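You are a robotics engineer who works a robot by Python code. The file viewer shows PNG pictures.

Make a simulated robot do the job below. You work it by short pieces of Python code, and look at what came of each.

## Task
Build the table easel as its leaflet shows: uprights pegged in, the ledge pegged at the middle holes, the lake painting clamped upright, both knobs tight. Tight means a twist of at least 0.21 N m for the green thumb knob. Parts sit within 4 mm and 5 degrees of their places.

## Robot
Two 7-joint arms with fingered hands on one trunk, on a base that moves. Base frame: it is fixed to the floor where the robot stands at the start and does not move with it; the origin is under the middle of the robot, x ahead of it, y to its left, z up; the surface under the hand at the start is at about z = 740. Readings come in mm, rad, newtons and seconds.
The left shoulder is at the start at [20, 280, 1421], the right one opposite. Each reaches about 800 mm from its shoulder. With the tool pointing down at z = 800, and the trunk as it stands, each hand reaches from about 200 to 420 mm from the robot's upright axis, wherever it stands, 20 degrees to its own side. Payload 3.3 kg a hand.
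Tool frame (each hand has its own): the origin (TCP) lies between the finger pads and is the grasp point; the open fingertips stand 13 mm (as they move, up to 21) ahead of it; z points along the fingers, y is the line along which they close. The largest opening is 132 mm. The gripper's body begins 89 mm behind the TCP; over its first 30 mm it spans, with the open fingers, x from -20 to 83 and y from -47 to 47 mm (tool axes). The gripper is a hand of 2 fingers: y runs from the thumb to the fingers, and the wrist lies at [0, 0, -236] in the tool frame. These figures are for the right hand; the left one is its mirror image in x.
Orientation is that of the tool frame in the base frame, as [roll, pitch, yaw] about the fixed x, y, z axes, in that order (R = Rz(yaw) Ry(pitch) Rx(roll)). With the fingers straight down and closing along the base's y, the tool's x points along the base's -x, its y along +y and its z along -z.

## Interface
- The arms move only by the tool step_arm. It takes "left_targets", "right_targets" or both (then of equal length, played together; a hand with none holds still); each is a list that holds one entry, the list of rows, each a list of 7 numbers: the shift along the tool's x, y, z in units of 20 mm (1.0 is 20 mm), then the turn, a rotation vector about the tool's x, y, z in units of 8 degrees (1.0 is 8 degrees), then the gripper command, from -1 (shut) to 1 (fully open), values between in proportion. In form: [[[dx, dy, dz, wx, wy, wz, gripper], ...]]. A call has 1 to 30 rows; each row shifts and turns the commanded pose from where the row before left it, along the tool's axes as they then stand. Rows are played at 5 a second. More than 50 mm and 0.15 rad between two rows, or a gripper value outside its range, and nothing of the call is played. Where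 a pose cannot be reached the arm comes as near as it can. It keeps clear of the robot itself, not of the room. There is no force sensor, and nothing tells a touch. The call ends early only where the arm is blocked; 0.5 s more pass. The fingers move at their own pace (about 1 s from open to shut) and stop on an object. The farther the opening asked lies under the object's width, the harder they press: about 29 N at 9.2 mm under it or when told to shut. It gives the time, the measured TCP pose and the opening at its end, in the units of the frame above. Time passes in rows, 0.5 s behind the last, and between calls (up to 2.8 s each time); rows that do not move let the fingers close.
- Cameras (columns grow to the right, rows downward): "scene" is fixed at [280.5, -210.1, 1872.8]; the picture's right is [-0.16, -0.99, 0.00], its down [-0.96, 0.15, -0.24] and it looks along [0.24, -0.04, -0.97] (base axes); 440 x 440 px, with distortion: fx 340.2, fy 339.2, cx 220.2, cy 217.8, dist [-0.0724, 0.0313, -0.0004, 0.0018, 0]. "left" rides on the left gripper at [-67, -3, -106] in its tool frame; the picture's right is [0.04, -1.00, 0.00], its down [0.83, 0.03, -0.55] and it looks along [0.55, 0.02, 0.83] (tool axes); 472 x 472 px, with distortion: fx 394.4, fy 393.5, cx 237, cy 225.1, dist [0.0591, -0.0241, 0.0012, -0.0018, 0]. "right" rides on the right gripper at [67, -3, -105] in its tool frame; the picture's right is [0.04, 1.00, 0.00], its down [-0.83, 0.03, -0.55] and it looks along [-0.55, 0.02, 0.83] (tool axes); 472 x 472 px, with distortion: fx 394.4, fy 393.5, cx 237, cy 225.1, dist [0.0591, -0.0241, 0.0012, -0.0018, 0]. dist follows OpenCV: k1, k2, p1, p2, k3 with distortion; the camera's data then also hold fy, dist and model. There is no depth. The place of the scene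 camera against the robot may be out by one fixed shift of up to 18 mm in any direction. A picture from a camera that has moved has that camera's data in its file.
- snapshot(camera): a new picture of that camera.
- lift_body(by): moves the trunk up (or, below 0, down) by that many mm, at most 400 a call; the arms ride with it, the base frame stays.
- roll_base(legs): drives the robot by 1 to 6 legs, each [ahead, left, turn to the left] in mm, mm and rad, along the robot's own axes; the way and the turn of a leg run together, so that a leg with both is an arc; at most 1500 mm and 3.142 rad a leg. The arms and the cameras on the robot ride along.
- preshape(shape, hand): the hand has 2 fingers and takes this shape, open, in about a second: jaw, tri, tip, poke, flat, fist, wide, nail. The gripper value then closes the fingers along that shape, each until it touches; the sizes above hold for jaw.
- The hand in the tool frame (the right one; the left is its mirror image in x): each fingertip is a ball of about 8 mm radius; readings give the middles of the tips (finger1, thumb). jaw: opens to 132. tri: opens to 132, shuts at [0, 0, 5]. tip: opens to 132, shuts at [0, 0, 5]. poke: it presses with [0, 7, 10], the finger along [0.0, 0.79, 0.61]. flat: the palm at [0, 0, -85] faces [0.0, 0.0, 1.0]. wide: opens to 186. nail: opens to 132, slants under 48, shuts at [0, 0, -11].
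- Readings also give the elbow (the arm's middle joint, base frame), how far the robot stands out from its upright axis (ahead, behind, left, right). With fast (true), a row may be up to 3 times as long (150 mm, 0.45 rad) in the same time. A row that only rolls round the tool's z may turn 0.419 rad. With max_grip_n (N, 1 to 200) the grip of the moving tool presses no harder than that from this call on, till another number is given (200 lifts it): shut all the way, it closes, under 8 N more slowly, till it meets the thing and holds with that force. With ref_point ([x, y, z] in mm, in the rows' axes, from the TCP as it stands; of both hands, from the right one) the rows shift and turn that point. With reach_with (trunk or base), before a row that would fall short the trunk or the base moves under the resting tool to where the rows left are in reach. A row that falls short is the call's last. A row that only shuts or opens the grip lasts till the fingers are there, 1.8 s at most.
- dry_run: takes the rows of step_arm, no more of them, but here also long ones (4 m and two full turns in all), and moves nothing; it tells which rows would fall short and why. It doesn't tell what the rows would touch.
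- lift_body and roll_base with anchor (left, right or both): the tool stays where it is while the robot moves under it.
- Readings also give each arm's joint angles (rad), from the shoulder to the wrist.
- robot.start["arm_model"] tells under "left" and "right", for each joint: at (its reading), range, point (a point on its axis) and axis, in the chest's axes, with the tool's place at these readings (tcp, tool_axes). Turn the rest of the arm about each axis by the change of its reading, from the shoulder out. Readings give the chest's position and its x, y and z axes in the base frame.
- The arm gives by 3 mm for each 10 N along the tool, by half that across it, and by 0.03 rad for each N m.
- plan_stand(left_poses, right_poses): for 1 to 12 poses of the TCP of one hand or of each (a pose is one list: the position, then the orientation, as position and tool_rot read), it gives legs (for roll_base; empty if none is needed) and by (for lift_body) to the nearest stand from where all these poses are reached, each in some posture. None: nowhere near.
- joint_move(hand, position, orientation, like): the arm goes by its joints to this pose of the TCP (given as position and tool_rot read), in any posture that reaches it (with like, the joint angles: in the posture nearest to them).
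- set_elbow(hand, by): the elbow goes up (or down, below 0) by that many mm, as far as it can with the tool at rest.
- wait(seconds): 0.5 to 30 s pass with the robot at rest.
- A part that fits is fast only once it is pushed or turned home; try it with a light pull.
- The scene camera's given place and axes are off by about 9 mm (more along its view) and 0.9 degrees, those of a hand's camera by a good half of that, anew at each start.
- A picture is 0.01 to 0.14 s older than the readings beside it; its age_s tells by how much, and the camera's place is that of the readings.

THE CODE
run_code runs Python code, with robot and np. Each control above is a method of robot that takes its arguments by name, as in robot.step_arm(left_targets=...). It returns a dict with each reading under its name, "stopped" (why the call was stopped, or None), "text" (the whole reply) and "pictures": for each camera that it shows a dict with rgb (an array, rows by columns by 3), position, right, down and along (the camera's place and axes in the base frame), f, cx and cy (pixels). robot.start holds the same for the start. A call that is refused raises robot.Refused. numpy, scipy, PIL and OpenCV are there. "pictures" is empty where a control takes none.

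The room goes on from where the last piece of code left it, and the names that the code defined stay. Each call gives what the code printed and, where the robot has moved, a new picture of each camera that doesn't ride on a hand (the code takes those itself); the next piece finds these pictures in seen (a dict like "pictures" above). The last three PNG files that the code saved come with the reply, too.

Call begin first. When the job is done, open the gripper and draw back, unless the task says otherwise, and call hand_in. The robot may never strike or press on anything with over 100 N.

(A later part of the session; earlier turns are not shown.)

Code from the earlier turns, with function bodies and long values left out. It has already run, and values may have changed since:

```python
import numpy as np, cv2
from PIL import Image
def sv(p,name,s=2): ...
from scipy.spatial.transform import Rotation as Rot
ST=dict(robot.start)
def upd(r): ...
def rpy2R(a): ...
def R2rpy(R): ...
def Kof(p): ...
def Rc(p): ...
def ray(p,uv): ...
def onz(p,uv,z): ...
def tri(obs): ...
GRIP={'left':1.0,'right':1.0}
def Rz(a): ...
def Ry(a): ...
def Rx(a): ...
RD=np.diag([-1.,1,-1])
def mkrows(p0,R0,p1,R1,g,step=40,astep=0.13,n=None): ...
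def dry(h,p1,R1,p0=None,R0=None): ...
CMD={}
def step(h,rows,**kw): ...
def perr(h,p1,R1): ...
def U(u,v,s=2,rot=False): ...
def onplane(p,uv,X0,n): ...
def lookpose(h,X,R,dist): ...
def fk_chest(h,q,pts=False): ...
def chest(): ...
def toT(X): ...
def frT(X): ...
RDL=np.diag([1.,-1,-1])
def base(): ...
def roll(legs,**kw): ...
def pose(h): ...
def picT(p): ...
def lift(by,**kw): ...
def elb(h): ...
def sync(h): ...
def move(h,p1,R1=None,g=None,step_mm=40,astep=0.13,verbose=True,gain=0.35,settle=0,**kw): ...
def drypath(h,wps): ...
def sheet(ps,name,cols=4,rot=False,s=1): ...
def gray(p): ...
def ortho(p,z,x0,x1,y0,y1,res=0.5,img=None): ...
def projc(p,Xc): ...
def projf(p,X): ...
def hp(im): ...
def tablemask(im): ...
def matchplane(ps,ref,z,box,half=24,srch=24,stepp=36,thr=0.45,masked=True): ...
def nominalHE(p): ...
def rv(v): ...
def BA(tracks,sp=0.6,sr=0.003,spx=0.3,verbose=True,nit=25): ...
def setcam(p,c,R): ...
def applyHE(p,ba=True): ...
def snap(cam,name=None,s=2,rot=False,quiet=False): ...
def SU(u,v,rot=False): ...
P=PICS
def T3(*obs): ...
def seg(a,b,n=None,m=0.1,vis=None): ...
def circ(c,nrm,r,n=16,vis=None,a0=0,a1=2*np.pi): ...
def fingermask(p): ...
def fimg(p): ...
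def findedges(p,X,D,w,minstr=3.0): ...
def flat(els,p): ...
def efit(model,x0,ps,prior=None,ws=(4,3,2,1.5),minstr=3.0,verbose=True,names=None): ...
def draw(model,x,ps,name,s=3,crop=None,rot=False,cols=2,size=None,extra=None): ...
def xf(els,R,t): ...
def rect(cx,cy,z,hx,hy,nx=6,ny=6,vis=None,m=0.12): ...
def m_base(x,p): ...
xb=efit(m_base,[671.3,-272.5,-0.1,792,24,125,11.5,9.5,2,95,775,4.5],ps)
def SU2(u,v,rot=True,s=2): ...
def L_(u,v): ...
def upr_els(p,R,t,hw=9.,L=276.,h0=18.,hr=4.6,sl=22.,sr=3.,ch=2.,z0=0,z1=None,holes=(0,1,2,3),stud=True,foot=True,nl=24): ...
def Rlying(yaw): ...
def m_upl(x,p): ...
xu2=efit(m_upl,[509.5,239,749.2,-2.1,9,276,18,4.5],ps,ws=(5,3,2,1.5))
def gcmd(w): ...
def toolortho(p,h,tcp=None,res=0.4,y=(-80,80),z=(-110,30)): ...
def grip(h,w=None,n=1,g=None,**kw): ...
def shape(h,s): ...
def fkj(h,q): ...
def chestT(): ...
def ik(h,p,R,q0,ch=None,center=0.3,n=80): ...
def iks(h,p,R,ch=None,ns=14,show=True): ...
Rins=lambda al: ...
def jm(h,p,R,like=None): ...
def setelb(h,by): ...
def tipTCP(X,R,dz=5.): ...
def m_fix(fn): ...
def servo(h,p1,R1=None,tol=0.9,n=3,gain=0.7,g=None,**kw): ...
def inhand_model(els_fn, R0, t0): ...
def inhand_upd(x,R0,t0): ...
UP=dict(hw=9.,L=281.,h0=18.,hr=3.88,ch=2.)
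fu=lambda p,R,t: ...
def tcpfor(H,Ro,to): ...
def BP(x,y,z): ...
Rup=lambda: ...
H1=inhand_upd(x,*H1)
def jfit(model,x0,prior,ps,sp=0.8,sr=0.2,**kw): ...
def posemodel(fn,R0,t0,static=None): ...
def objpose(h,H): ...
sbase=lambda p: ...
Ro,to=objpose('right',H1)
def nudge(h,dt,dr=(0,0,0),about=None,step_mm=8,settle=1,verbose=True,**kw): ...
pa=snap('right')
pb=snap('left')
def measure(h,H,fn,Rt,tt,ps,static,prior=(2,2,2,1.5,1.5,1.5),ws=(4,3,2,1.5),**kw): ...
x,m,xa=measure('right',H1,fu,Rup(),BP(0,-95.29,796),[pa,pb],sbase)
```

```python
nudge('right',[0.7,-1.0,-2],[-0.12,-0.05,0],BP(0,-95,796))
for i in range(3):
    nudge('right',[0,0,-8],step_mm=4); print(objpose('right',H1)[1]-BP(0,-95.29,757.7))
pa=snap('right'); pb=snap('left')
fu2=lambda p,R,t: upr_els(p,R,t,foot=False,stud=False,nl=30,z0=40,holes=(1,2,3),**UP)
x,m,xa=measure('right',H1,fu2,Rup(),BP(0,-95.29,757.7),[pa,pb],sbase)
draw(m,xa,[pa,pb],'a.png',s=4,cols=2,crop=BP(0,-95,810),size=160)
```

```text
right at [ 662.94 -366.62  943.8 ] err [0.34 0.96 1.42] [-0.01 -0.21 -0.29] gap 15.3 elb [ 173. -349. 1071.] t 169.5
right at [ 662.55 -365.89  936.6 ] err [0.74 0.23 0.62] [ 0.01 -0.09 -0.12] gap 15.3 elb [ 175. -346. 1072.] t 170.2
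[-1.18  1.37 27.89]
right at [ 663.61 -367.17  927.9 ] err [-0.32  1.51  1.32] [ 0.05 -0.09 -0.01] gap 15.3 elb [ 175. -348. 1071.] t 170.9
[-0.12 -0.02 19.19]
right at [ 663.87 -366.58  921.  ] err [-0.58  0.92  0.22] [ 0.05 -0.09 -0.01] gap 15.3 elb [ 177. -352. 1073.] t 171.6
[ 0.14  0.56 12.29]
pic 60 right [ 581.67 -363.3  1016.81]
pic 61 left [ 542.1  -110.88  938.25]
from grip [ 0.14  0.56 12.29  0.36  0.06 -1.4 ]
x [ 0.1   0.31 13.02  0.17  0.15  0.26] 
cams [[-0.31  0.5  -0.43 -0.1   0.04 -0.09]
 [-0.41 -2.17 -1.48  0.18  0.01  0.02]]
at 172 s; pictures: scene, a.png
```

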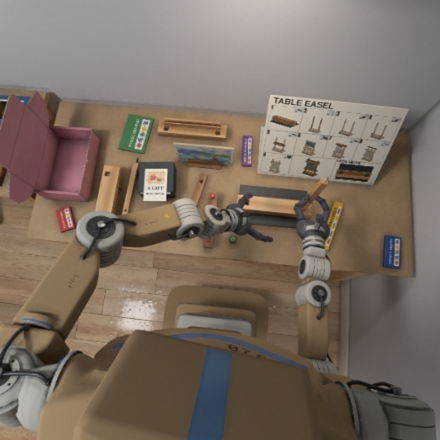

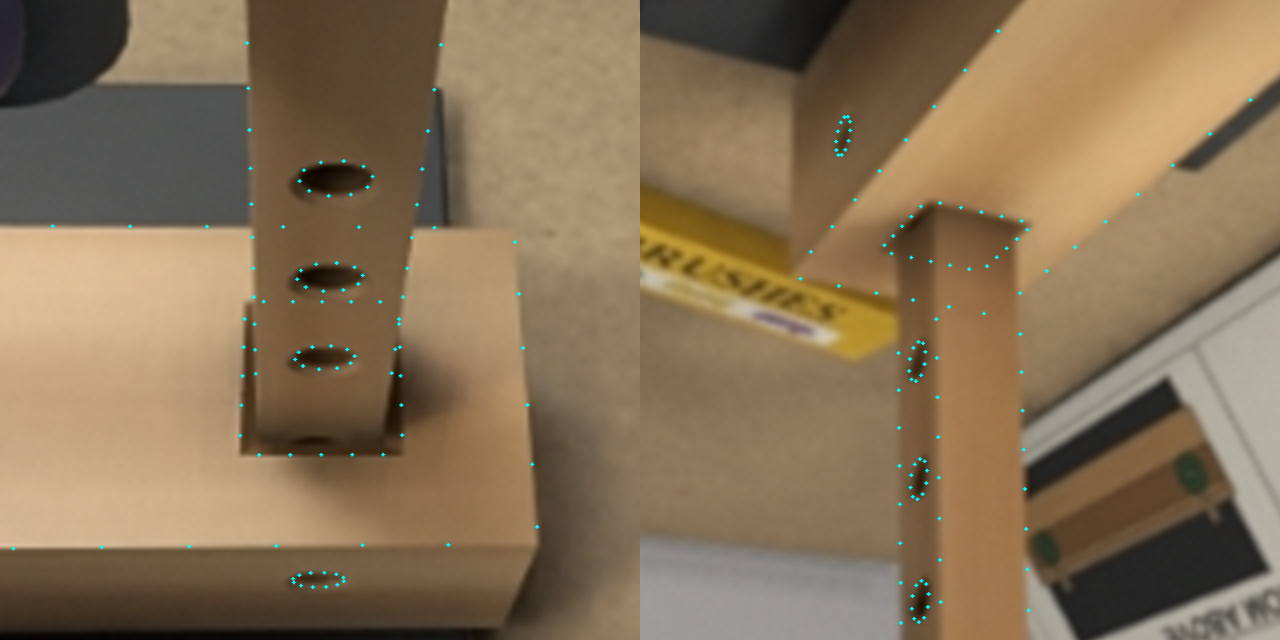

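```python
for d in (-7,-5,-3,-2):
    nudge('right',[0,0,d],step_mm=3); print(objpose('right',H1)[1]-BP(0,-95.29,757.7))
pa=snap('right'); pb=snap('left')
x,m,xa=measure('right',H1,fu2,Rup(),BP(0,-95.29,757.7),[pa,pb],sbase)
draw(m,xa,[pa,pb],'a.png',s=4,cols=2,crop=BP(0,-95,810),size=160)
```

```text
right at [ 663.29 -367.15  914.6 ] err [-0.    1.48 -0.38] [ 0.01 -0.09 -0.12] gap 15.3 elb [ 179. -350. 1074.] t 172.6
[-0.43  0.11  5.89]
right at [ 664.61 -365.87  908.1 ] err [-1.32  0.21  1.12] [ 0.05 -0.15 -0.18] gap 15.3 elb [ 180. -352. 1074.] t 173.6
[ 0.73  1.3  -0.62]
right at [ 665.23 -365.49  908.8 ] err [-1.95 -0.17 -2.58] [ 0.07 -0.09 -0.07] gap 15.4 elb [ 183. -352. 1073.] t 174.3
[1.51 1.61 0.09]
right at [ 665.04 -365.55  908.5 ] err [-1.75 -0.11 -4.28] [ 0.07  0.19 -0.13] gap 16.0 elb [ 181. -351. 1072.] t 175.0
[ 2.07  1.55 -0.17]
pic 62 right [ 582.36 -362.39 1003.9 ]
pic 63 left [ 541.81 -110.54  938.35]
from grip [ 2.07  1.55 -0.17  0.34 -0.23 -1.28]
x [ 0.11  0.2  -0.26 -0.01  0.32  0.13] 
cams [[ 0.27  1.03  0.46 -0.09  0.02  0.01]
 [-0.47 -2.5  -1.73  0.2  -0.04  0.  ]]
at 175 s; pictures: scene, a.png
```

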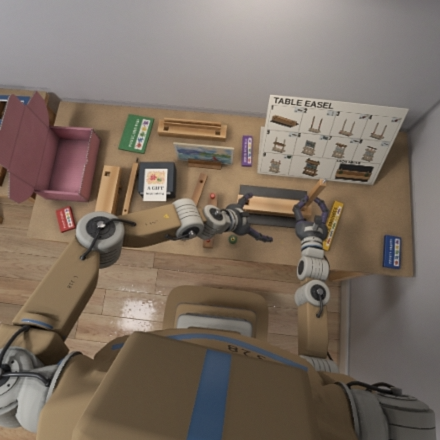

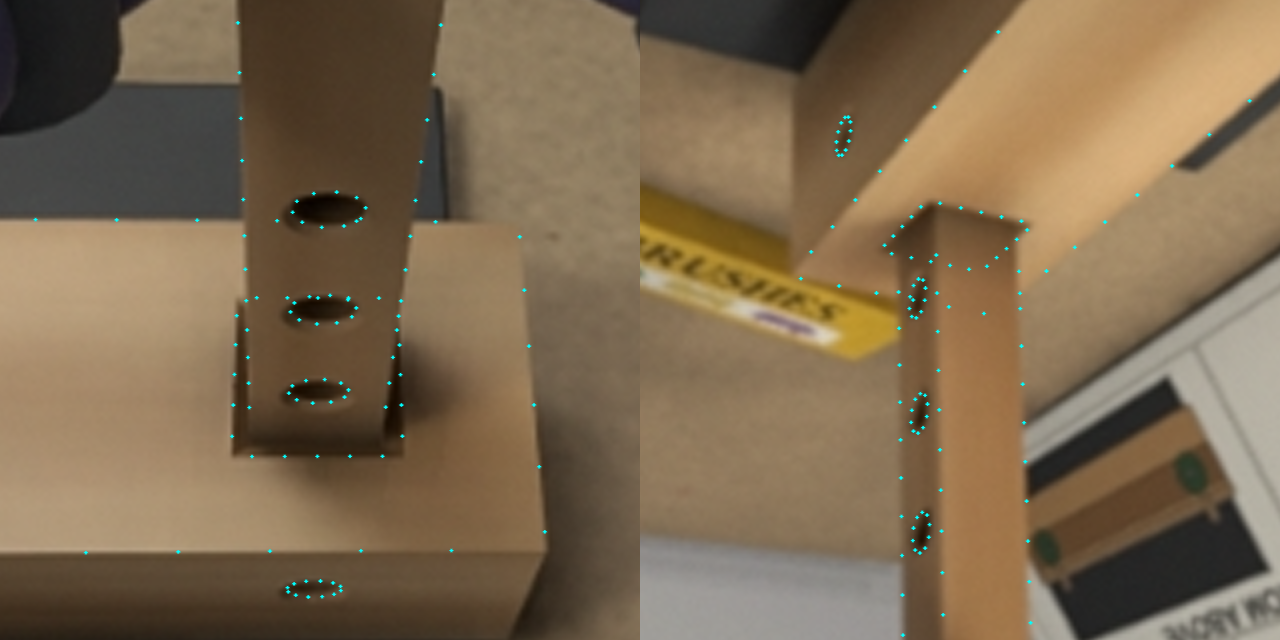

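```python
nudge('right',[0,0,3],step_mm=3)
grip('right',50,4)
move('right',CMD['right'][0]+[-70,0,20],step_mm=20,gain=0.5)
move('left',[520,50,1000],Rz(-45)@Ry(-15)@RDL)
move('left',[560,200,950],RDL)
pa=snap('right','a.png')
```

```text
right at [ 665.35 -365.15  908.8 ] err [-2.06 -0.51 -1.58] [ 0.11  0.02 -0.08] gap 15.9 elb [ 182. -351. 1073.] t 175.5
right gap 51.2 [[0.7, 32.3, 5.3], [-0.3, -34.3, 3.5]] pos [ 663.08 -365.55  906.2 ]
right at [ 592.25 -365.64  926.2 ] err [ 1.04 -0.02  1.02] [ 0.01 -0.26 -0.18] gap 51.5 elb [ 106. -342. 1079.] t 178.7
left at [ 518.3    52.44 1000.5 ] err [ 1.7  -2.44 -0.5 ] [0.19 0.07 0.1 ] gap 132.1 elb [ 427.  302. 1332.] t 181.2
left at [558.96 199.19 950.2 ] err [ 1.04  0.81 -0.2 ] [ 0.03 -0.23 -0.3 ] gap 132.1 elb [ 414.  324. 1320.] t 183.2
pic 64 right [ 509.72 -361.16 1023.81]
at 183 s; pictures: scene, a.png
```

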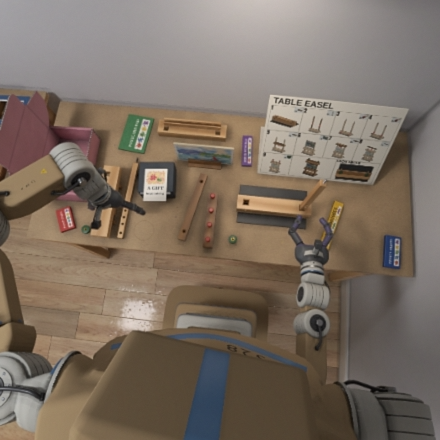

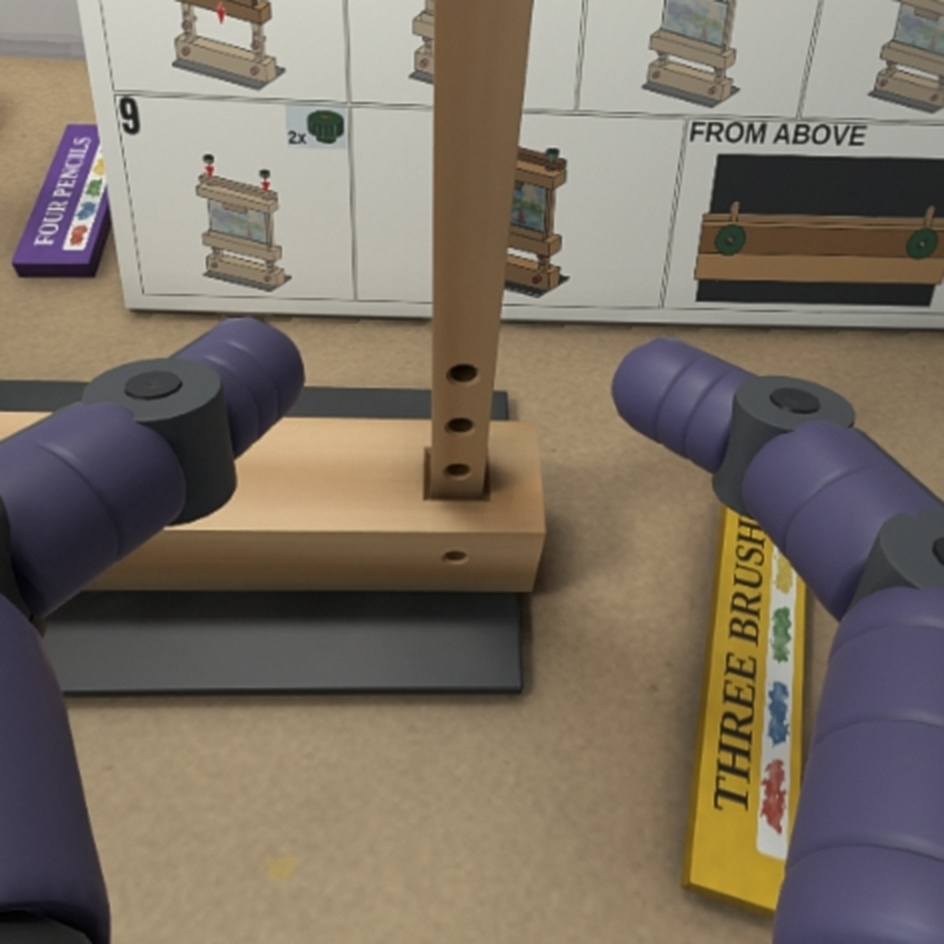

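```python
def orthogrid(p,z,x0,x1,y0,y1,res=0.5):
    im,xs,ys=ortho(p,z,x0,x1,y0,y1,res); im=im.copy()
    for v in range(-1000,1200,10):
        if v%50 and res>0.34: continue
        o=im.copy(); 
        if x0<v<x1: i=int(round((x1-v)/res)); cv2.line(o,(0,i),(9999,i),(0,255,255),1); 
        if y0<v<y1: j=int(round((y1-v)/res)); cv2.line(o,(j,0),(j,9999),(0,255,255),1)
        im=cv2.addWeighted(o,0.5 if v%50==0 else 0.2,im,0.5 if v%50==0 else 0.8,0)
        if v%50==0:
            if x0<v<x1: cv2.putText(im,str(v),(2,i-2),0,0.45,(255,255,0),1)
            if y0<v<y1: cv2.putText(im,str(v),(j+2,12),0,0.45,(255,255,0),1)
    return im
move('left',[600,260,950],Ry(15)@RDL,settle=1); pa=snap('left')
move('left',[640,180,950],Ry(10)@RDL,settle=1); pb=snap('left')
A=np.hstack([orthogrid(pa,795,480,850,150,400),orthogrid(pb,812,480,850,50,300)])
Image.fromarray(A).resize((A.shape[1]*3//2,A.shape[0]*3//2),Image.LANCZOS).save('a.png'); sheet([pa,pb],'b.png',cols=2,rot=True,s=2)
```

```text
time: 185.1
left_position: [641.0, 94.1, 950.3]
left_tool_rot: [3.138, 0.239, -0.262]
left_finger_gap: 132.1
left_shape: jaw
left_fingertips: [[-0.5, 74.4, 5.2], [-0.2, -74.5, 4.8]]
left_joint angles: [1.433, 0.185, -2.461, 0.407, -1.248, 0.833, 0.319]
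left_elbow: [494.6, 79.9, 1297.7]
left hand out of reach, approached as far as the arm can: row 3 (row 3: the arm can't take that pose from this posture; short by 6.0 mm and 0.017 rad)
right_position: [479.2, -503.8, 927.9]
right_tool_rot: [3.126, -1.229, -0.271]
right_finger_gap: 51.5
right_shape: jaw
right_fingertips: [[0.7, 32.3, 5.3], [-0.3, -34.3, 3.5]]
right_joint angles: [-0.312, -0.164, 0.037, 1.721, -0.01, -0.171, 1.41]
right_elbow: [13.9, -361.7, 1079.6]
left joints allow a turn about the tool's z of: [3.491, -2.618]
trunk travel left (down, up): [-644.0, 117.0]
robot x, y, heading: [115.8, -148.6, -0.265]
stands out: [552.0, 311.0, 453.0, 339.0]
chest position: [120.5, -148.7, 1362.1]
chest axes: [[0.9656, -0.2598, -0.0053], [0.2598, 0.9657, -0.0006], [0.0052, -0.0008, 1.0]]
left at [595.7  254.72 950.3 ] err [ 4.3   5.28 -0.3 ] [0.2  1.31 0.16] gap 132.1 elb [ 458.  204. 1298.] t 185.1
pic 65 left [ 562.04  259.5  1069.81]
time: 185.9
left_position: [651.8, 53.5, 951.4]
left_tool_rot: [3.14, 0.209, -0.262]
left_finger_gap: 132.1
left_shape: jaw
left_fingertips: [[-0.5, 74.4, 5.2], [-0.2, -74.5, 4.8]]
left_joint angles: [1.503, 0.143, -2.55, 0.559, -1.061, 0.862, 0.585]
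left_elbow: [493.4, 67.1, 1316.4]
left hand out of reach, approached as far as the arm can: row 2 (row 2: joint 3 at its end (1 is at the shoulder); short by 16.0 mm and 0.017 rad)
right_position: [479.1, -503.6, 927.9]
right_tool_rot: [3.126, -1.229, -0.271]
right_finger_gap: 51.5
right_shape: jaw
right_fingertips: [[0.7, 32.3, 5.3], [-0.3, -34.3, 3.5]]
right_joint angles: [-0.314, -0.166, 0.037, 1.73, -0.009, -0.178, 1.41]
right_elbow: [16.5, -359.5, 1078.8]
left joints allow a turn about the tool's z of: [3.665, -2.443]
trunk travel left (down, up): [-644.0, 117.0]
robot x, y, heading: [115.8, -148.6, -0.265]
stands out: [569.0, 311.0, 417.0, 339.0]
chest position: [121.0, -147.8, 1360.6]
chest axes: [[0.9657, -0.2597, -0.0053], [0.2597, 0.9657, -0.0006], [0.0053, -0.0008, 1.0]]
left at [616.51 218.22 951.4 ] err [ 23.49 -38.22  -1.4 ] [ 0.09 -1.97  0.19] gap 132.1 elb [ 460.  191. 1316.] t 185.9
pic 66 left [ 579.28  222.8  1069.86]
at 186 s; pictures: scene, a.png, b.png
```

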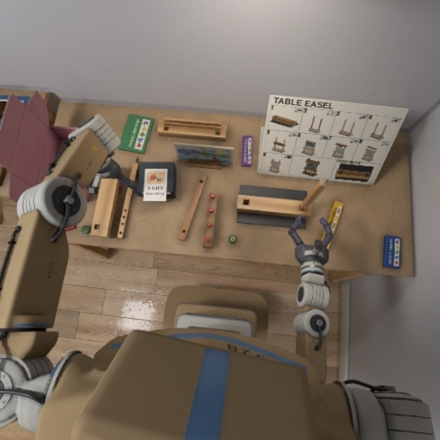

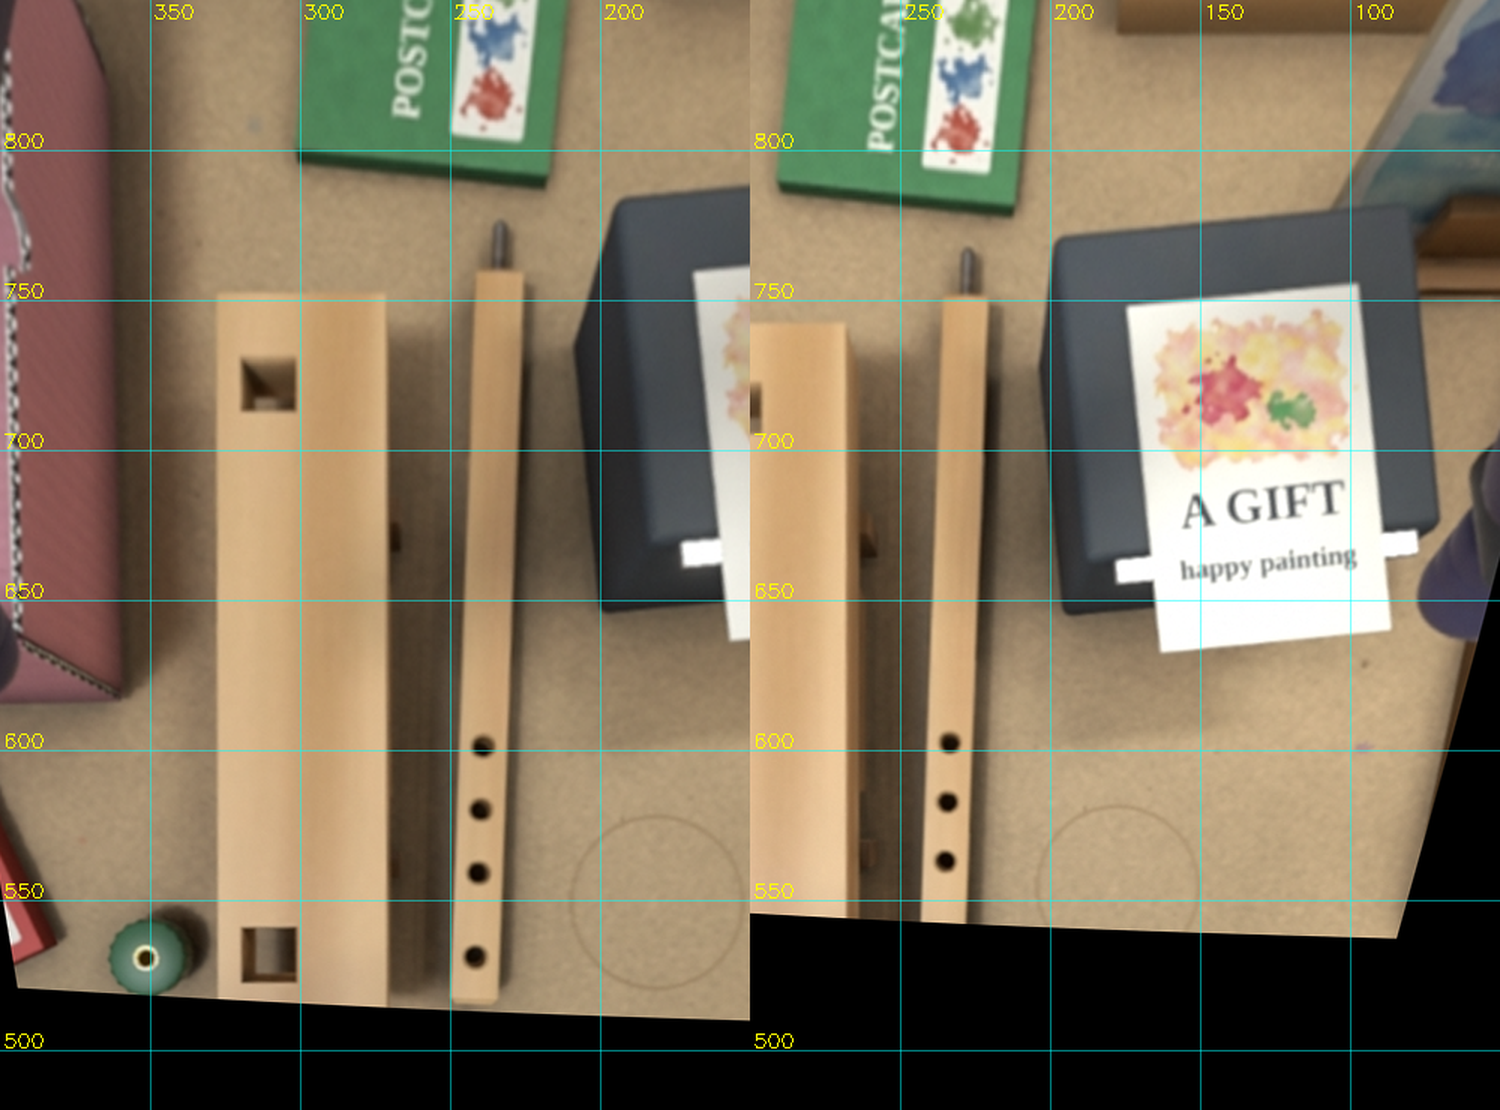

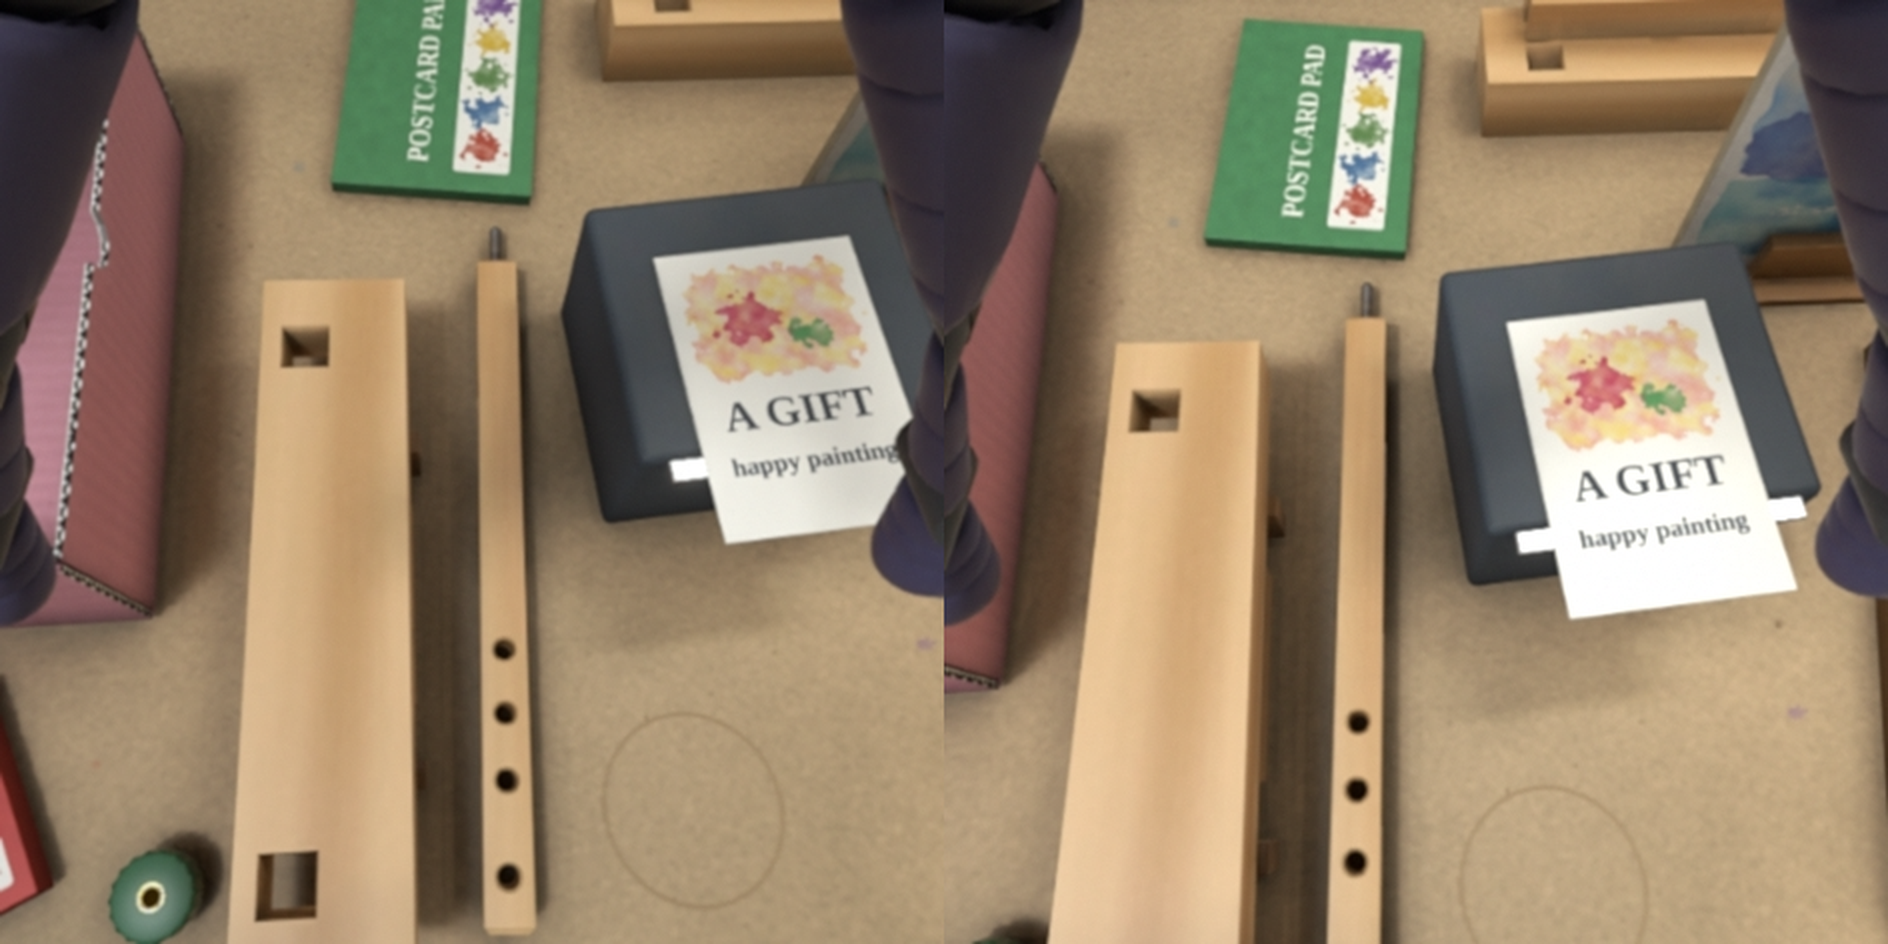

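```python
def move(h,p1,R1=None,g=None,step_mm=40,astep=0.13,verbose=True,gain=0.3,settle=0,**kw):
    p0,R0=CMD[h]
    if R1 is None: R1=R0
    if g is not None: GRIP[h]=g
    p1=np.array(p1,float)
    rows=mkrows(p0,R0,p1,R1,GRIP[h],step_mm,astep)+[[0,0,0,0,0,0,float(GRIP[h])]]*settle
    bad=False
    for i in range(0,len(rows),30):
        r=step(h,rows[i:i+30],**kw)
        if r['stopped'] or 'short' in r['text'] or 'out of reach' in r['text']: bad=True;break
    e,a=perr(h,p1,R1)
    if bad:
        print([l for l in r['text'].split('\n') if 'short' in l or 'reach' in l or 'block' in l],ST[h+'_joint angles']); sync(h)
    else:
        CMD[h]=(p1-gain*e,Rot.from_rotvec(-gain*np.radians(a)).as_matrix()@R1)
    if verbose or bad: print(h,'at',pose(h)[0],'err',e,a,'gap',ST[h+'_finger_gap'],'elb',elb(h).round(0),'t',ST['time'])
    if bad: raise RuntimeError('move fell short')
    return r
def box_els(x0,x1,y0,y1,z0,z1,n=(6,16,4),m=0.08):
    E=[]
    for y,sy in((y0,-1),(y1,1)):
        for z,sz in((z0,-1),(z1,1)): E.append(seg([x0,y,z],[x1,y,z],n[0],m,[[0,sy,0],[0,0,sz]]))
    for x,sx in((x0,-1),(x1,1)):
        for z,sz in((z0,-1),(z1,1)): E.append(seg([x,y0,z],[x,y1,z],n[1],m,[[sx,0,0],[0,0,sz]]))
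        for y,sy in((y0,-1),(y1,1)): E.append(seg([x,y,z0],[x,y,z1],n[2],m,[[sx,0,0],[0,sy,0]]))
    return E
# bar frame: origin between the square holes at the TOP face, x toward the back, y along
def bar_els(p,R,t,f=39.,b=17.,th=30.,hl=125.,hh=9.5,holes=True):
    E=box_els(-f,b,-hl,hl,-th,0)
    if holes:
        for s in(-1,1): E+=rect(0,s*95,0,hh,hh,4,4,vis=[0,0,1])
    return xf(E,R,t)
m_cl=lambda x,p: bar_els(p,Rz(x[3]),np.array(x[:3]),f=x[4],b=x[5],th=x[6],hl=x[7],hh=x[8])
ps=[P[i] for i in (27,29,30,40,42,65,66)]
xc,m,xa=jfit(m_cl,[627,310.5,795,90,39,17,30,125,9.5],[3,3,3,2,2,2,3,1,1],ps,sp=0.4,sr=0.08,ws=(6,4,2,1.5))
draw(m,xa,[P[30],P[40],P[65],P[42]],'a.png',s=2,rot=True)
```

```text
x [627.5  310.12 795.77  90.11  39.09  17.25  28.09 125.12   9.11] 
cams [[ 0.09 -0.    0.02  0.01 -0.04  0.02]
 [-0.03 -0.02  0.07  0.02 -0.    0.  ]
 [ 0.13  0.13  0.03  0.04  0.01 -0.  ]
 [-0.02 -0.06 -0.03 -0.   -0.08 -0.01]
 [-0.03 -0.19  0.11  0.01 -0.06  0.04]
 [-0.22  0.13 -0.03  0.03  0.07 -0.04]
 [ 0.08  0.01 -0.16  0.   -0.01 -0.05]]
at 186 s; pictures: a.png
```

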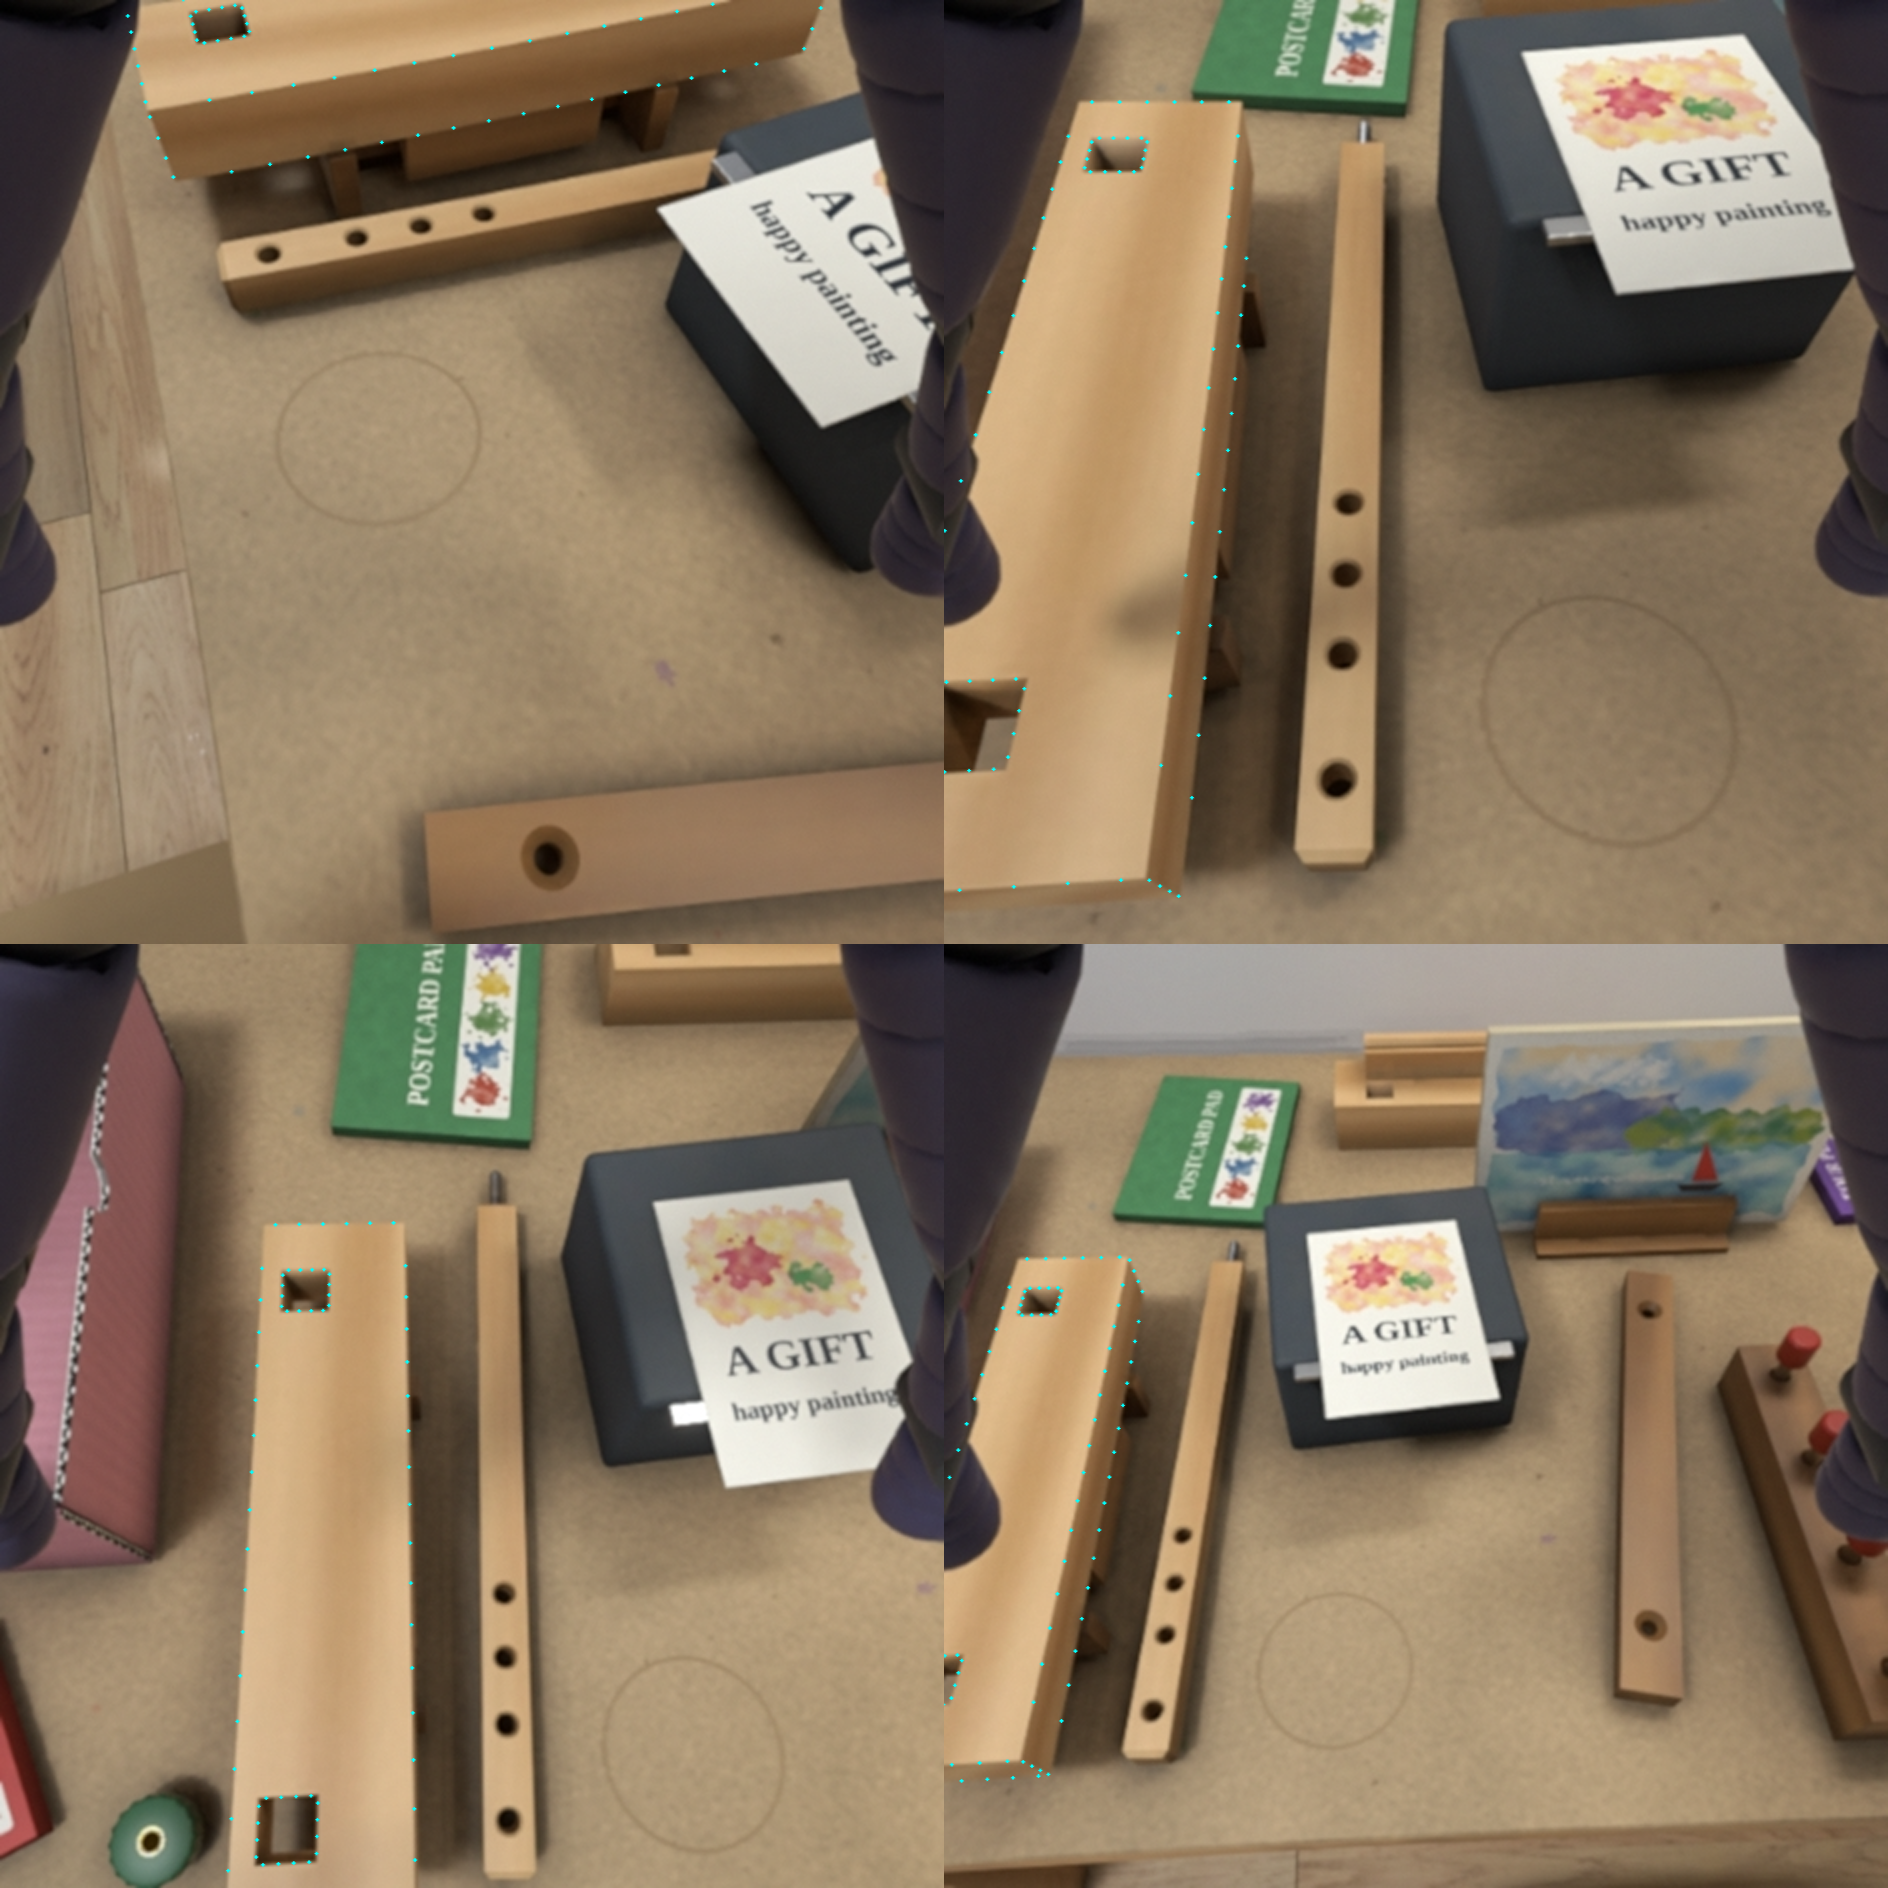

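```python
def toolray(p,uv):
    t,R=p['tcp']; o,d=ray(p,uv); return R.T@(o-t),R.T@d
def toolat(p,uv,ax,val):
    o,d=toolray(p,uv); return o+d*(val-o[ax])/d[ax]
for uv in [(284,388),(681,388),(28,492),(860,530)]:
    print([toolat(P[53],U(*uv),0,v) for v in (8,10,12)])
def RinsL(al): return Ry(-(90-al))@RD
Rf=Rz(-2)@RinsL(14)
for ch in [None,(155,-112,1260),(100,-112,1260)]:
    print(ch)
    for X,R in [([517,239,752],Rf),([433,167,755],Rz(12)@RinsL(14)),([572,196,752],Rz(12)@Ry(15)@RD),([572,196,850],Rz(12)@Ry(15)@RD)]:
        print(' ',X); iks('left',tipTCP(X,R),R,ch)
```

```text
[array([  8.  , -23.93, -14.71]), array([ 10.  , -23.08, -18.18]), array([ 12.  , -22.22, -21.65])]
[array([  8.  ,  31.95, -10.23]), array([ 10.  ,  30.77, -13.86]), array([ 12.  ,  29.58, -17.49])]
[array([  8.  , -46.4 , -39.62]), array([ 10.  , -44.72, -42.18]), array([ 12.  , -43.05, -44.74])]
[array([  8.  ,  44.97, -41.26]), array([ 10.  ,  43.31, -43.76]), array([ 12.  ,  41.65, -46.26])]
None
  [517, 239, 752]
  none
  [433, 167, 755]
  q [-0.21 -0.15  0.08  0.58  0.24  0.97  1.67] margin 0.25 elbow [ 137.  129. 1073.]
  q [-0.2  -0.16  0.38  0.56 -0.31  0.98  1.2 ] margin 0.24 elbow [ 138.  134. 1073.]
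  [572, 196, 752]
  none
  [572, 196, 850]
  q [ 0.73  0.11  0.17  0.61 -0.61 -1.62  2.21] margin 0.38 elbow [ 386.  205. 1165.]
  q [ 0.74 -0.    0.02  0.63  0.58 -1.63  1.19] margin 0.37 elbow [ 387.  169. 1164.]
(155, -112, 1260)
  [517, 239, 752]
  q [-0.26  0.54 -0.75  1.28  0.75  0.24  2.29] margin 0.71 elbow [ 124.  302. 1004.]
  q [-0.41  0.09  0.22  1.36 -0.25  0.37  1.6 ] margin 0.49 elbow [ 82. 202. 983.]
  [433, 167, 755]
  q [-0.51  0.15 -0.61  1.38  0.9   0.34  1.97] margin 0.55 elbow [ 51. 196. 995.]
  [572, 196, 752]
  q [ 0.73  0.11  0.17  0.61 -0.62 -1.63  2.22] margin 0.38 elbow [ 385.  205. 1065.]
  q [ 0.73 -0.    0.01  0.63  0.59 -1.64  1.18] margin 0.37 elbow [ 387.  169. 1064.]
  [572, 196, 850]
  q [ 1.55  0.29 -2.29  0.89 -1.16  0.62 -2.3 ] margin 0.28 elbow [ 455.  234. 1238.]
  q [ 1.55 -0.11  2.31  0.86  1.2   0.6  -0.57] margin 0.26 elbow [ 462.  160. 1236.]
(100, -112, 1260)
  [517, 239, 752]
  q [-0.12  0.5  -0.73  1.18  0.65  0.21  2.3 ] margin 0.70 elbow [107. 293. 995.]
  q [-0.24  0.09  0.22  1.24 -0.26  0.31  1.57] margin 0.49 elbow [ 74. 203. 973.]
  [433, 167, 755]
  q [-0.36  0.16 -0.65  1.33  0.89  0.22  1.98] margin 0.56 elbow [ 36. 198. 981.]
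  q [ 0.77  0.17 -2.53  1.37 -0.72 -1.95 -1.27] margin 0.03 elbow [ 300.  203. 1036.]
  [572, 196, 752]
  none
  [572, 196, 850]
  q [ 1.02  0.1   0.2   0.45 -0.58 -1.76  2.19] margin 0.24 elbow [ 376.  205. 1133.]
  q [ 1.02  0.01 -0.05  0.45  0.58 -1.76  1.21] margin 0.24 elbow [ 379.  172. 1133.]
at 186 s; pictures: none, as the robot has not moved
```

```python
move('left',[500,230,930],RDL)
move('right',[540,-380,1000])
lift(-100,anchor='left'); sync('left');sync('right')
Rpre=Rz(-2)@RinsL(30); Ppre=[470,239,870]
s=iks('left',Ppre,Rpre)
```

```text
left at [497.63 228.91 929.6 ] err [2.37 1.09 0.4 ] [ 0.32  0.4  -0.19] gap 132.1 elb [ 381.  366. 1327.] t 187.4
right at [ 538.9  -382.53  999.9 ] err [1.1  2.53 0.1 ] [0.16 0.04 0.06] gap 51.5 elb [  44. -353. 1101.] t 189.1
chest [ 154.95 -111.21 1265.7 ] L [498.26 227.73 929.8 ] R [ 540.68 -379.89  899.4 ]
  q [-0.24  1.11 -1.11  2.19  1.   -0.48  2.17] margin 0.33 elbow [ 147.  420. 1114.]
  q [-0.57  0.96 -0.61  2.2   0.72 -0.44  2.11] margin 0.32 elbow [  93.  399. 1101.]
  q [-0.73  0.22  0.22  2.21 -0.21 -0.41  1.91] margin 0.30 elbow [   1.  242. 1039.]
at 191 s; pictures: scene
```

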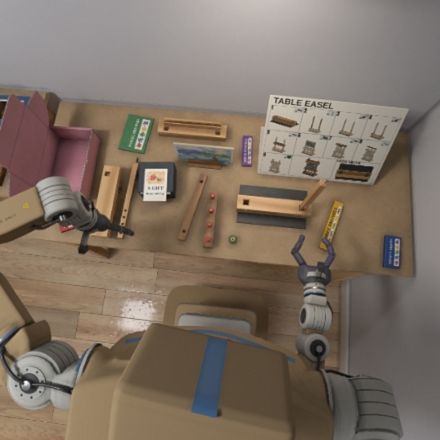

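```python
def jpath(h,q1,n=7):
    q0=np.array(ST[h+'_joint angles']); c,Rch=chestT(); out=[]
    for s in np.linspace(0,1,n):
        p,R,P_,J=fkj(h,q0+(np.array(q1)-q0)*s); out.append(np.r_[c+Rch@p,c+Rch@P_[5],c+Rch@P_[3]])
    print('tcp / wrist / elbow\n',np.array(out).round(0)); return np.array(out)
Ppre=[470,230,900]; Rpre=Rz(-2)@RinsL(40)
s=iks('left',Ppre,Rpre); q=min(s,key=lambda o:abs(o[0][1]-0.3))[0]; print(ST['left_joint angles']); o=jpath('left',q)
```

```text
q [-0.68  0.46  0.18  2.42 -0.3  -0.82  2.23] margin 0.10 elbow [  30.  305. 1048.]
  q [-0.66  0.89 -0.23  2.42  0.29 -0.82  2.23] margin 0.10 elbow [  78.  394. 1101.]
  q [ 0.03  1.26 -1.29  2.42  0.93 -0.82  2.22] margin 0.10 elbow [ 183.  439. 1149.]
[1.737, 0.913, -1.909, 1.969, -1.326, -0.002, 1.051]
tcp / wrist / elbow
 [[ 496.  229.  935.  493.  231. 1171.  371.  384. 1287.]
 [ 482.   86.  904.  470.  165. 1126.  382.  367. 1213.]
 [ 464.  -31.  922.  439.  120. 1102.  361.  352. 1135.]
 [ 475.  -82.  964.  410.  107. 1090.  307.  338. 1067.]
 [ 512.  -47.  981.  384.  127. 1077.  226.  326. 1024.]
 [ 527.   68.  950.  348.  174. 1060.  128.  315. 1015.]
 [ 470.  230.  900.  289.  236. 1052.   30.  305. 1048.]]
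at 191 s; pictures: none, as the robot has not moved
```

```python
jm('left',Ppre,Rpre,q)
Rf=Rz(-2)@RinsL(14); F2=np.array([517.5,238.9,751.5])
wps=[(tipTCP(F2+[-40,1,60],Rf),Rf),(tipTCP(F2+[-30,1,6],Rf),Rf),(tipTCP(F2,Rf),Rf)]
t=drypath('left',wps); print(t)
if 'every row' in t:
    move('left',*wps[0],g=gcmd(28),settle=3); servo('left',*wps[1],step_mm=15)
    pa=snap('left'); draw(lambda x,p:m_upl(xu2,p)+m_cl(xc,p),0,[pa],'a.png',s=2,cols=1)
```

```text
left jm None (array([ 1.09,  0.4 , -0.9 ]), array([-0.06,  0.08,  0.35])) [-0.696, 0.508, 0.173, 2.429, -0.281, -0.817, 2.265] [  29.  316. 1051.]
every row is in reach
left fingertips at the last pose, as now bent (base frame): [[583.0, 170.0, 751.0], [540.0, 27.0, 751.0]]
left at [473.19 239.21 813.7 ] err [-0.54  0.86 -0.99] [-0.2   0.04  0.07] gap 29.6 elb [  21.  223. 1019.] t 197.9
left servo [481.75 241.68 757.4 ] err [ 0.9  -1.61  1.31] [ 0.17 -0.09 -0.02] gap 27.2 t 201.4
pic 67 left [391.6  240.78 842.91]
at 201 s; pictures: scene, a.png
```

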